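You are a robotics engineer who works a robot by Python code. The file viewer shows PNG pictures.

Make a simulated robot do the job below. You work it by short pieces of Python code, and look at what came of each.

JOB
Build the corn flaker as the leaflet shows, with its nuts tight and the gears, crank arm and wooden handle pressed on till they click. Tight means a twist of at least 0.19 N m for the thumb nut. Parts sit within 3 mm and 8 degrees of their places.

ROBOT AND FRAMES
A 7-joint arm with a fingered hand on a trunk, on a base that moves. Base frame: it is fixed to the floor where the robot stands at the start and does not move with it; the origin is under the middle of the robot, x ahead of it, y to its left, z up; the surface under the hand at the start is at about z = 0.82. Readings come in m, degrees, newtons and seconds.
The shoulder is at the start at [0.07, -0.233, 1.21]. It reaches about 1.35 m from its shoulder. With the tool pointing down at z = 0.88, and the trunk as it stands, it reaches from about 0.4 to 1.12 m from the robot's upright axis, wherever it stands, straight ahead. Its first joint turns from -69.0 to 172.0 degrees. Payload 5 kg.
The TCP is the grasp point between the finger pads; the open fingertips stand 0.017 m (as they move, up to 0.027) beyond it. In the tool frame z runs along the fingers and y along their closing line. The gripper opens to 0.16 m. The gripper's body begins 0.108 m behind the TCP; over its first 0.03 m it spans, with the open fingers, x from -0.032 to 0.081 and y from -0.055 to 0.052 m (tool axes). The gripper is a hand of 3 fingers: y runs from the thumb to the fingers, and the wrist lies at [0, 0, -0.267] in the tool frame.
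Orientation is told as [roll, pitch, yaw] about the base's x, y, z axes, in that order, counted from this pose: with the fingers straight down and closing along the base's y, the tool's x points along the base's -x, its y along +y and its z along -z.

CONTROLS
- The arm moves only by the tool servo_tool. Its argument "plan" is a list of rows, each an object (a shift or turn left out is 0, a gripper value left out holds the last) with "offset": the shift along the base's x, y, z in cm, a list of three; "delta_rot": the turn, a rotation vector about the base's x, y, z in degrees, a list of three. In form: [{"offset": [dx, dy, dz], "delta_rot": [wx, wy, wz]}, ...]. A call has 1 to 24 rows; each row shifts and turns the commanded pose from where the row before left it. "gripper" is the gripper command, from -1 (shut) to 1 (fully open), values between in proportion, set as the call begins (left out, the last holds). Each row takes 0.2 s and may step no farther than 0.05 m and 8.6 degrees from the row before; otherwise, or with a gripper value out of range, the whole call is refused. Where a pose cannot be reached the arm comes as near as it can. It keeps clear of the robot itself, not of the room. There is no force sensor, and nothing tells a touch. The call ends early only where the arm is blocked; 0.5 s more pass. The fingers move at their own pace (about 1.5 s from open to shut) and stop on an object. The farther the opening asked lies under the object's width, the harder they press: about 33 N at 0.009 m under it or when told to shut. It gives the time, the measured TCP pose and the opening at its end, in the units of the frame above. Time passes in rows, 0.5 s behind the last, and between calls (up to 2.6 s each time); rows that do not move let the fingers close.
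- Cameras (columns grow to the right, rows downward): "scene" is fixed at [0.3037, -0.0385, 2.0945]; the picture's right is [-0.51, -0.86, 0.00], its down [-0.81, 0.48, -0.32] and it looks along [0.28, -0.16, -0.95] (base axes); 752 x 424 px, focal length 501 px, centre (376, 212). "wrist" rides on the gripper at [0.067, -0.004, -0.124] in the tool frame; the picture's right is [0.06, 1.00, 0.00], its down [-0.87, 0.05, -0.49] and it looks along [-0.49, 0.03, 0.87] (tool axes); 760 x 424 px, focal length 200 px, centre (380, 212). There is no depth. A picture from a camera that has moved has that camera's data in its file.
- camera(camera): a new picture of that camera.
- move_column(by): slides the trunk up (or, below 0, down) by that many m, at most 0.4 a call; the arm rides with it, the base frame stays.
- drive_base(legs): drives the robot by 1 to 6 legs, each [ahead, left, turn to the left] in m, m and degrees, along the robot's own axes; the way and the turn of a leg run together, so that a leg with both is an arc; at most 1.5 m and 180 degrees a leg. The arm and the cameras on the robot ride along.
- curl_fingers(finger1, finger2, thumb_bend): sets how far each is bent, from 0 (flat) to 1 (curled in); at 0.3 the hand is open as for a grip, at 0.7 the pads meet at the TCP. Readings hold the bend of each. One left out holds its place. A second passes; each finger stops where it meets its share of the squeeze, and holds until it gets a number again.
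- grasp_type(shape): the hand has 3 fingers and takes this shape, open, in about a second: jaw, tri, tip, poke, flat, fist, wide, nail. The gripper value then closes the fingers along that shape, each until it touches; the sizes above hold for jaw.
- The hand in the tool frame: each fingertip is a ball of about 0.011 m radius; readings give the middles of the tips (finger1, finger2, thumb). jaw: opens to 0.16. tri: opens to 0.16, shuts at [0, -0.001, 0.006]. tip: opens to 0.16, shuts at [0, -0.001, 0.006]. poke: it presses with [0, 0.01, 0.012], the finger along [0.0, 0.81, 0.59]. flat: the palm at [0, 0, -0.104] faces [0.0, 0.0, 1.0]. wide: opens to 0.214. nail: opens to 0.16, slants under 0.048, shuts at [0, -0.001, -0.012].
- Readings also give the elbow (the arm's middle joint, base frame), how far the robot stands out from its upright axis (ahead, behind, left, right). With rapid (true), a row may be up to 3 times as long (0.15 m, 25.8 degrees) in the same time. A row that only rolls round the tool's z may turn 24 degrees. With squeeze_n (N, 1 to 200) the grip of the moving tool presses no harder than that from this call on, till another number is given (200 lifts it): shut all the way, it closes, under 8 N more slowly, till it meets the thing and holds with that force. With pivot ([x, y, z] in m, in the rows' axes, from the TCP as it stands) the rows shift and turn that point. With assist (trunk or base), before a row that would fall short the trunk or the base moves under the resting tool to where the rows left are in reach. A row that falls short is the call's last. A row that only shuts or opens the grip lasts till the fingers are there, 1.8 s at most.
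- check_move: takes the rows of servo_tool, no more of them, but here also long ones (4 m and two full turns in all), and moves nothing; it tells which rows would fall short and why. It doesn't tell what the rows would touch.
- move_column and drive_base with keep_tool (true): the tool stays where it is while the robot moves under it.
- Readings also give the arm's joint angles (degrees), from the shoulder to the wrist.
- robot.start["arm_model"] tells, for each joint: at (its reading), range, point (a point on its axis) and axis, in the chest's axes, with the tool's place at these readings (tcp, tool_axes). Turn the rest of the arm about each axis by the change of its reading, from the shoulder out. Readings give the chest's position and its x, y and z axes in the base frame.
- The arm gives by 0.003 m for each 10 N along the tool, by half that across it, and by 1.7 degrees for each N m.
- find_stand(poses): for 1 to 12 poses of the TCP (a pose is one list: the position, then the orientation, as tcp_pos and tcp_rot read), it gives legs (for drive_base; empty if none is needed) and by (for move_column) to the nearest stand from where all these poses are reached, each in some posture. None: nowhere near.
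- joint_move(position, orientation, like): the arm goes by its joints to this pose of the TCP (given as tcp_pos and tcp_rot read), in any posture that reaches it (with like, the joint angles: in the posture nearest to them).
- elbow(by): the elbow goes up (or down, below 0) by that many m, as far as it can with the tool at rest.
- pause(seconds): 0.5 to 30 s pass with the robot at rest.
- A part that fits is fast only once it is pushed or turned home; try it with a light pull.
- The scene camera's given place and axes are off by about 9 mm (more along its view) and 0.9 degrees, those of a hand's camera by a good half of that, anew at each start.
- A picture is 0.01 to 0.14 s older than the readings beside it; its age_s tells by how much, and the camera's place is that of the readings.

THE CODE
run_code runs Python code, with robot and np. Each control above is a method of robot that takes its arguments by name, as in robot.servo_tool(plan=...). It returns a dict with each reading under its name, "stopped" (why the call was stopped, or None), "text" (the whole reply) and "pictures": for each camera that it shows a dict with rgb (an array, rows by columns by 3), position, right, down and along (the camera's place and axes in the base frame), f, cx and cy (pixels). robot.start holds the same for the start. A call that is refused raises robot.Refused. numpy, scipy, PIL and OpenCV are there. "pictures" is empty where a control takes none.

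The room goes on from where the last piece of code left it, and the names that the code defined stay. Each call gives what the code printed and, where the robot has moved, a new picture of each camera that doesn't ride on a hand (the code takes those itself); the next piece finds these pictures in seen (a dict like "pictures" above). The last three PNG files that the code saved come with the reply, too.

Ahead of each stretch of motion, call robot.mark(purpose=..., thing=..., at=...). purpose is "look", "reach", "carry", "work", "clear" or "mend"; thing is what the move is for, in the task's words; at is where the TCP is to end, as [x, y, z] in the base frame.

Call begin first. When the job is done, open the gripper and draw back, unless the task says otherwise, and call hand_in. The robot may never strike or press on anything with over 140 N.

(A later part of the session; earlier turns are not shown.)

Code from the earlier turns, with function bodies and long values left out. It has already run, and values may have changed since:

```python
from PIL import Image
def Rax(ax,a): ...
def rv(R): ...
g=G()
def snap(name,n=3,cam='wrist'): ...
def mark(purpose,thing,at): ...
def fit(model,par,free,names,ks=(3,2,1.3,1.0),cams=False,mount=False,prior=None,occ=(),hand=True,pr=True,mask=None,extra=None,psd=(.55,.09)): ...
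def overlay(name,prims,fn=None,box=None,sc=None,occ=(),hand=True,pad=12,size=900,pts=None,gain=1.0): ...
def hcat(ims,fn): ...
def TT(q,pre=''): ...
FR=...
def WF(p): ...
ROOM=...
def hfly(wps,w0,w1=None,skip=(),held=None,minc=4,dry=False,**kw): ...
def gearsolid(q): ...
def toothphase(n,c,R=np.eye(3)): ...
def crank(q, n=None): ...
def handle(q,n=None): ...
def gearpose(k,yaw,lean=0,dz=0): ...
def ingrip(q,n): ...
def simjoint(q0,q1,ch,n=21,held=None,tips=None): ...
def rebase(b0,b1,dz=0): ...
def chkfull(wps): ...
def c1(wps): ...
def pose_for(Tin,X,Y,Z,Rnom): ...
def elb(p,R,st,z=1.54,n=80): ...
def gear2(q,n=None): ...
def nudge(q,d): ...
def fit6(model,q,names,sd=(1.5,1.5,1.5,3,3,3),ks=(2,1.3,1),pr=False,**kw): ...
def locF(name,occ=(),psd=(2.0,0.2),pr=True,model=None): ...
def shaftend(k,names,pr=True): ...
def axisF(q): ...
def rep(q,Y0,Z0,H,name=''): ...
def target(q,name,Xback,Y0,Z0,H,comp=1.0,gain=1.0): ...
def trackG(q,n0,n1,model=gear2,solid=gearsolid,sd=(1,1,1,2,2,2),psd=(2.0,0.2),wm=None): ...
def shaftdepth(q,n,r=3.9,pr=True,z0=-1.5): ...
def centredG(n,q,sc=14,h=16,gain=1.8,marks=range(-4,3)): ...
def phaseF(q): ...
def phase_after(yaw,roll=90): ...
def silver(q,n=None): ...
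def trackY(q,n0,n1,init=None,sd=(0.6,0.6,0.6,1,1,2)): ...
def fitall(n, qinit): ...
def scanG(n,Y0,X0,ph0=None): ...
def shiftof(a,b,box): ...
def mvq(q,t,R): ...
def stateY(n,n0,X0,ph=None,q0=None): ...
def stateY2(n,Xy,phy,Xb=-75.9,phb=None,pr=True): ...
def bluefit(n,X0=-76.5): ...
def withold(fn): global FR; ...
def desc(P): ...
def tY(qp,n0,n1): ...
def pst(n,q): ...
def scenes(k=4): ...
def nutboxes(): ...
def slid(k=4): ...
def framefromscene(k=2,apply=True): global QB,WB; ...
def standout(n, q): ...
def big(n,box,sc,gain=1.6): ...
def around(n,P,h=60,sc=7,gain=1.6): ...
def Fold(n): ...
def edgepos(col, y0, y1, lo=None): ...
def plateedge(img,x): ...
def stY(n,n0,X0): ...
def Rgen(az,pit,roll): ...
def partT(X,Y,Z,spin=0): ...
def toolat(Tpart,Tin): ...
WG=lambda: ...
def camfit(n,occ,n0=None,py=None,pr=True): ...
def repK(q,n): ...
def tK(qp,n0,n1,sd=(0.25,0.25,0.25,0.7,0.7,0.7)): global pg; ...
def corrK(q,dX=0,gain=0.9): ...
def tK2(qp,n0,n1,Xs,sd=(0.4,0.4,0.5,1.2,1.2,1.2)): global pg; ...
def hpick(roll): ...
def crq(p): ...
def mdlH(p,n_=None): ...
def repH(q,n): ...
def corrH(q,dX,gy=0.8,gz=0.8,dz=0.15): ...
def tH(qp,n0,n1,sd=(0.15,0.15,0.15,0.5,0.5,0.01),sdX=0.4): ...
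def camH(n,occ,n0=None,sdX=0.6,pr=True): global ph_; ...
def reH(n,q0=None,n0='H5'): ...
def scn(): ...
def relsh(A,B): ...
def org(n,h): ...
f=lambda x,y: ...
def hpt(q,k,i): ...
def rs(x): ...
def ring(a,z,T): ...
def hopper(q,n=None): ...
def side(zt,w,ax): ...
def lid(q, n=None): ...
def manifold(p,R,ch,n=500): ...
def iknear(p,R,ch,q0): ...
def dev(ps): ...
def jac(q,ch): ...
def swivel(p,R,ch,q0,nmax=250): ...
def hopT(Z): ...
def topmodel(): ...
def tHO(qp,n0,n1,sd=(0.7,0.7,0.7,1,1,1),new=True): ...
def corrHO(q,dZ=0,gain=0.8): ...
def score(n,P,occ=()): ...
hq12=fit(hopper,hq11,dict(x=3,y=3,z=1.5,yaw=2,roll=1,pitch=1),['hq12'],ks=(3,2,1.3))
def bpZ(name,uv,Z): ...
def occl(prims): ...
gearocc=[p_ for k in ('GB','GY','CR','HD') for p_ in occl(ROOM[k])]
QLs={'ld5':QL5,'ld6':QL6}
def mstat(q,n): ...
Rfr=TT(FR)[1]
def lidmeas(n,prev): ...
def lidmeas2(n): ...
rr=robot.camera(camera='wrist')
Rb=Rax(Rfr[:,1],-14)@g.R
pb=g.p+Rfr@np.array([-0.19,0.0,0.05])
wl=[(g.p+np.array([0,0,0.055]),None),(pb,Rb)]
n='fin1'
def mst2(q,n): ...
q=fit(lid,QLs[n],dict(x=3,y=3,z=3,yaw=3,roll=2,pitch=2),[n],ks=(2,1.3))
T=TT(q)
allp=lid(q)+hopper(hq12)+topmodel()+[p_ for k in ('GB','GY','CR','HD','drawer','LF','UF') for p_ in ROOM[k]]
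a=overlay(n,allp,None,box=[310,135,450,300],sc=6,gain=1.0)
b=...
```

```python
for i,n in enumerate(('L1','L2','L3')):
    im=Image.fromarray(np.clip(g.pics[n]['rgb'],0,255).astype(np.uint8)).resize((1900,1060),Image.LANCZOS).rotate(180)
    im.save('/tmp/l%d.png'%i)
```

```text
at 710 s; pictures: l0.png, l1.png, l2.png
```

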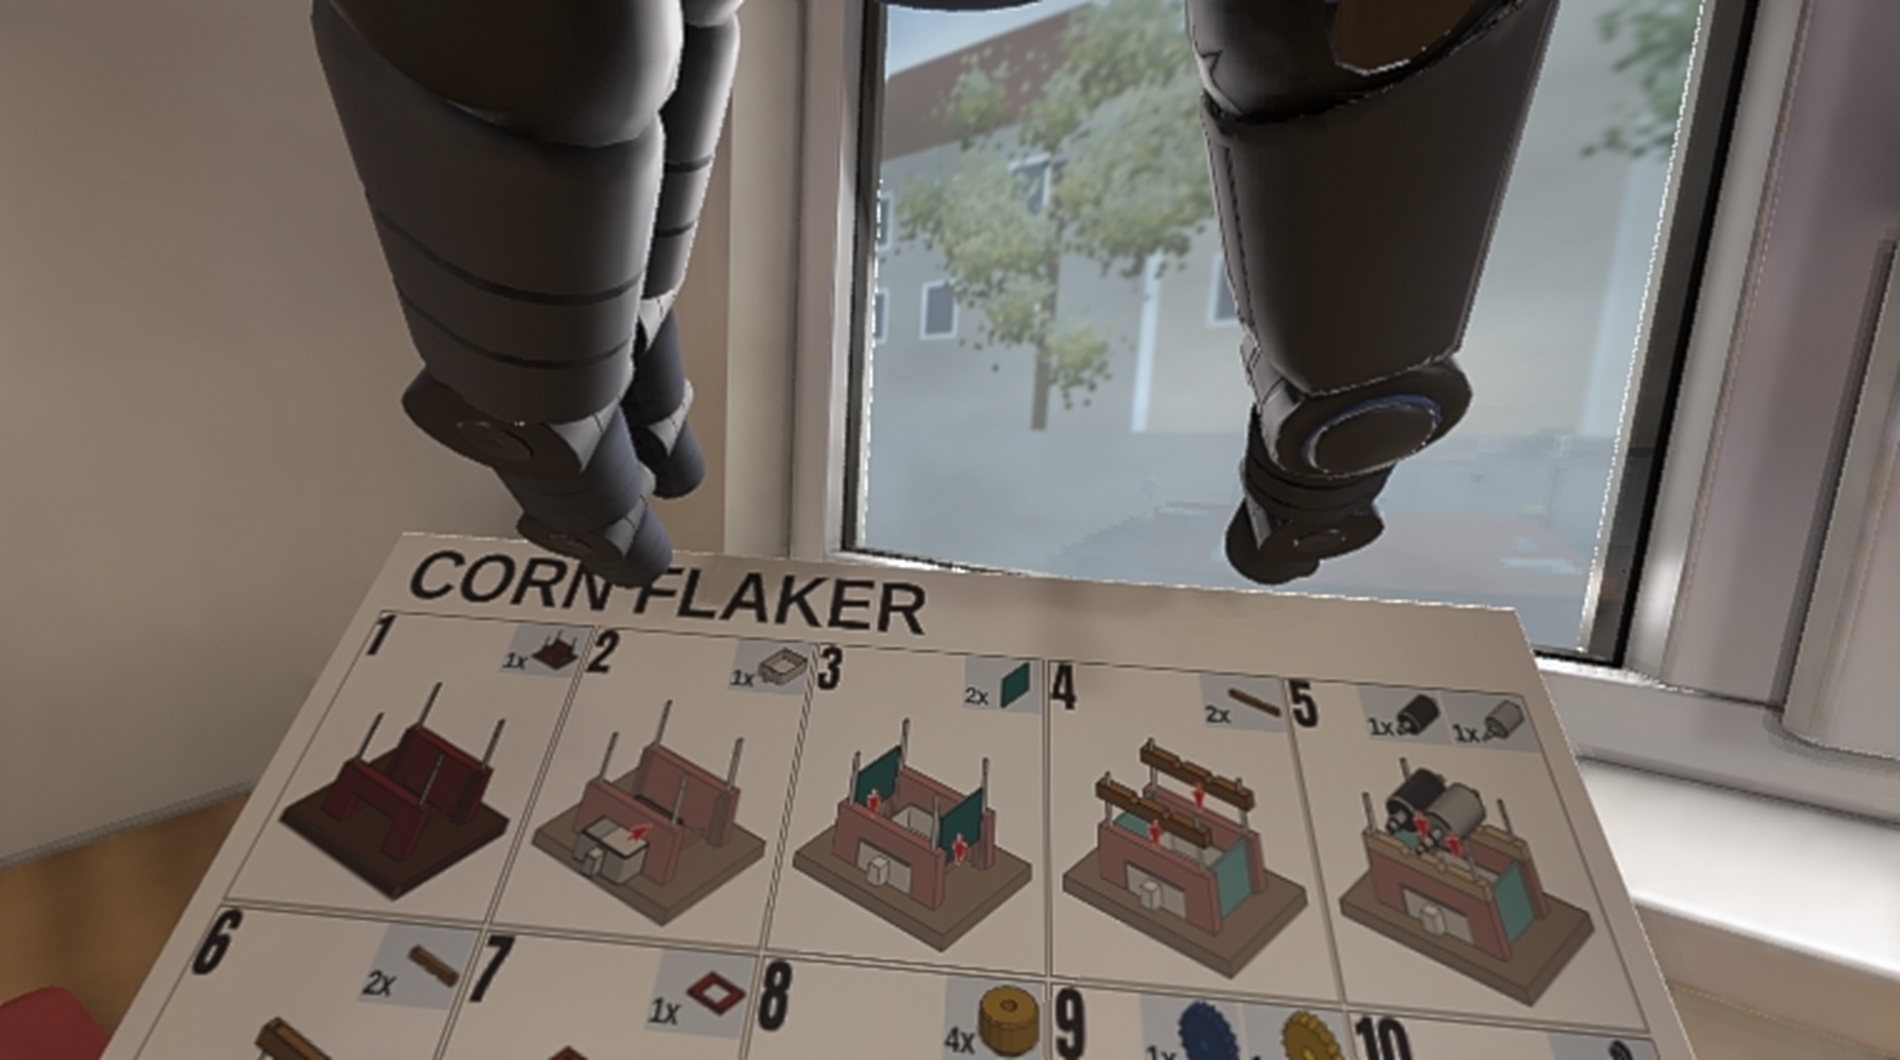

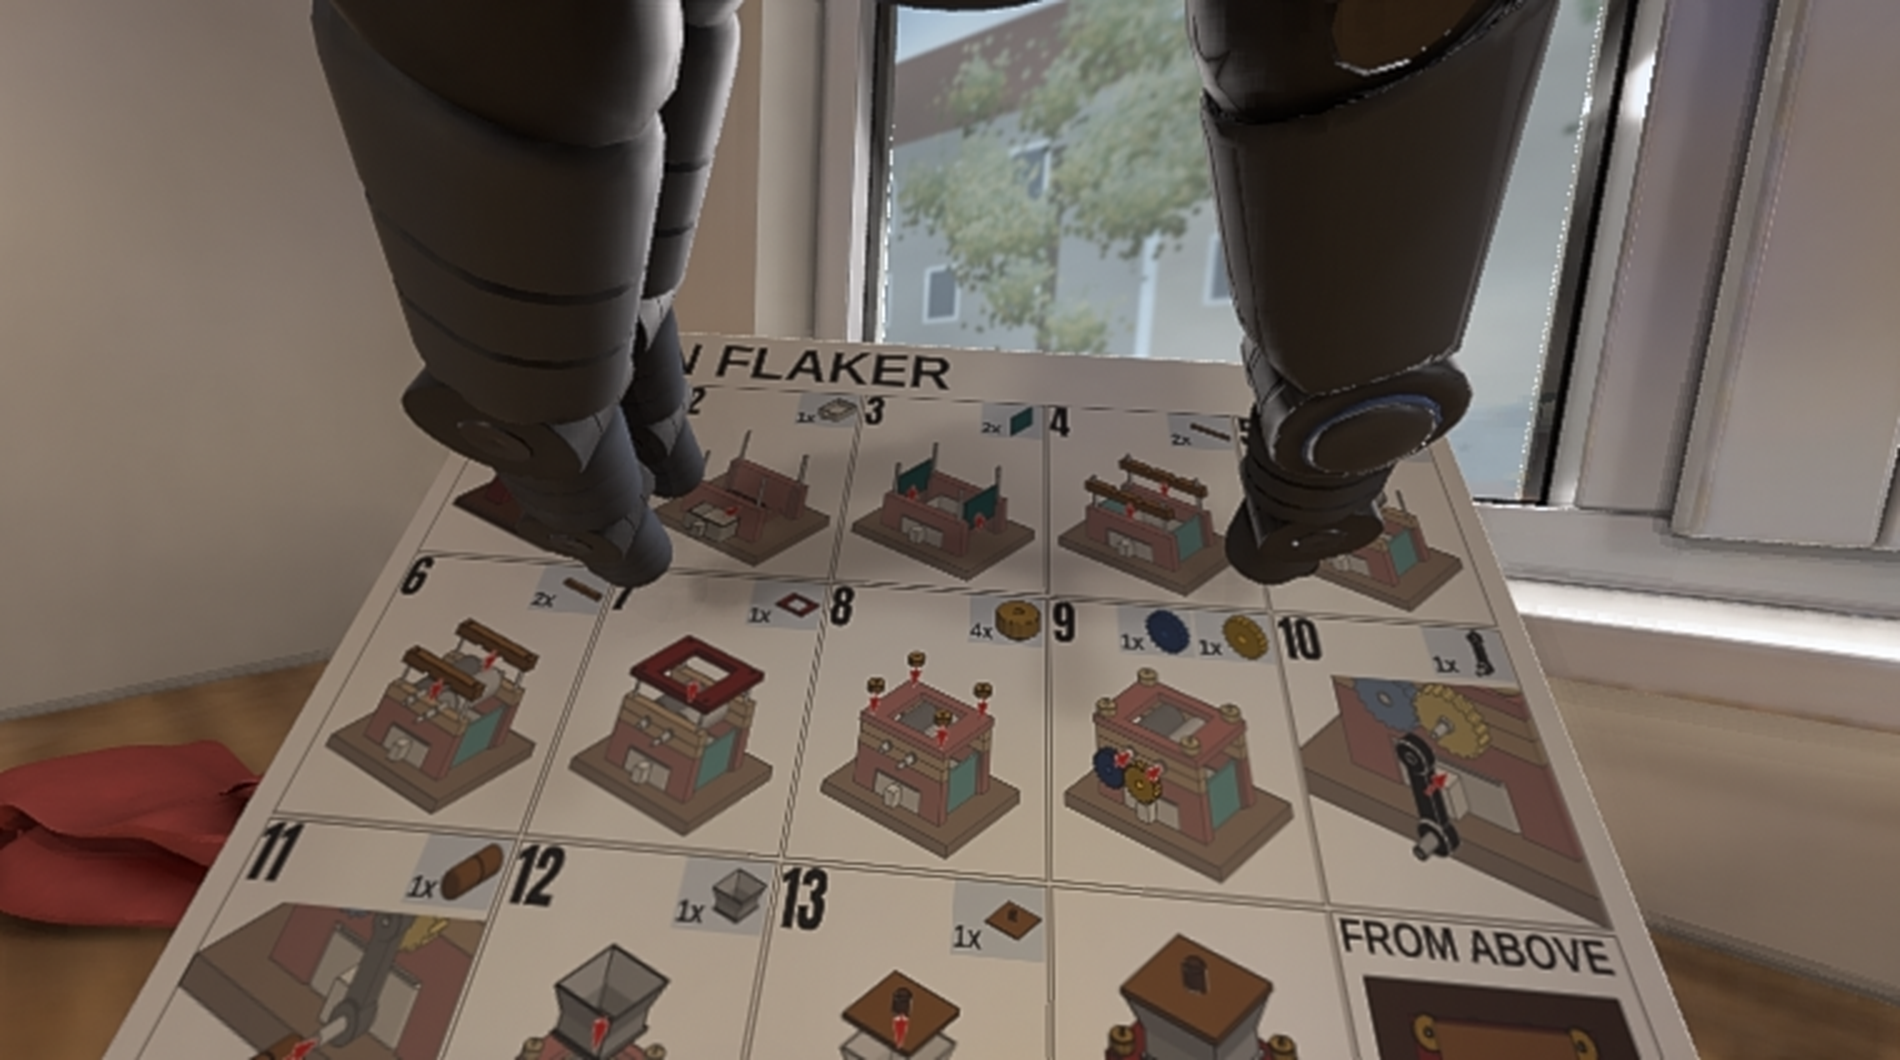

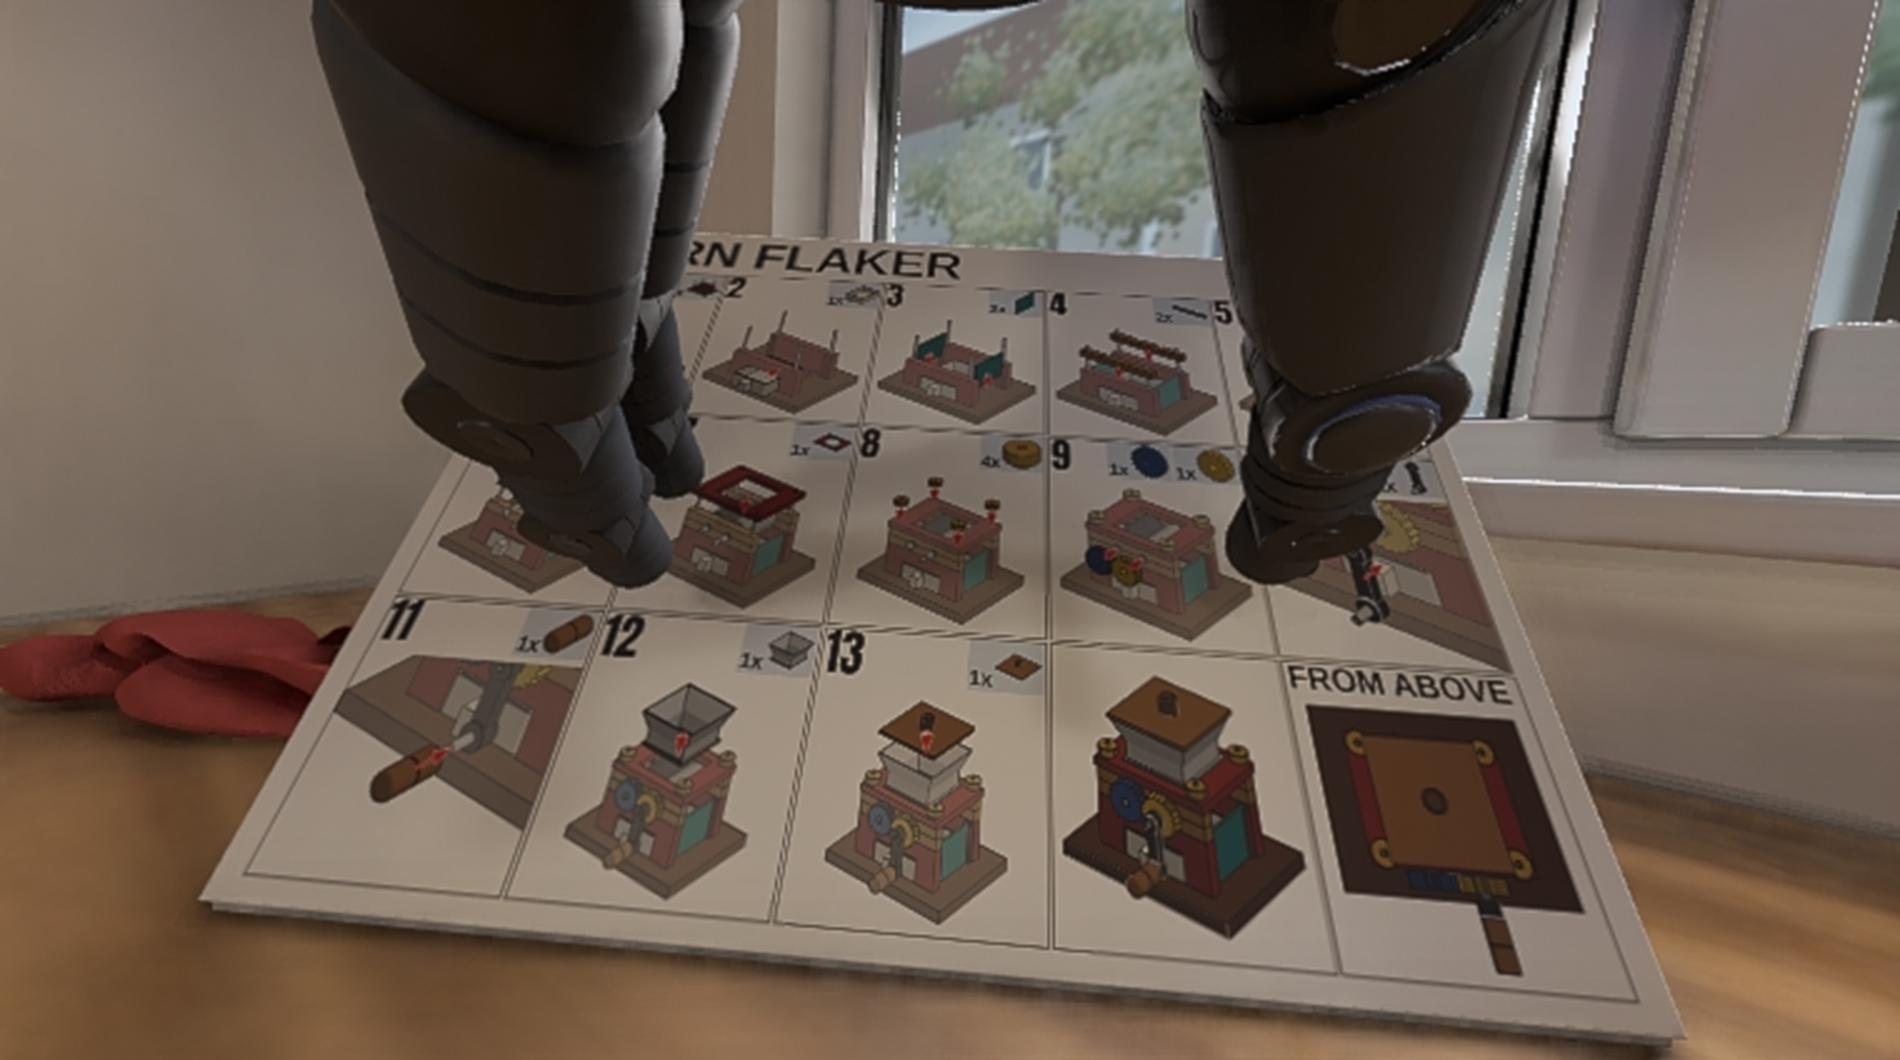

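Request:
hand_in()

```text
Handed in.
```

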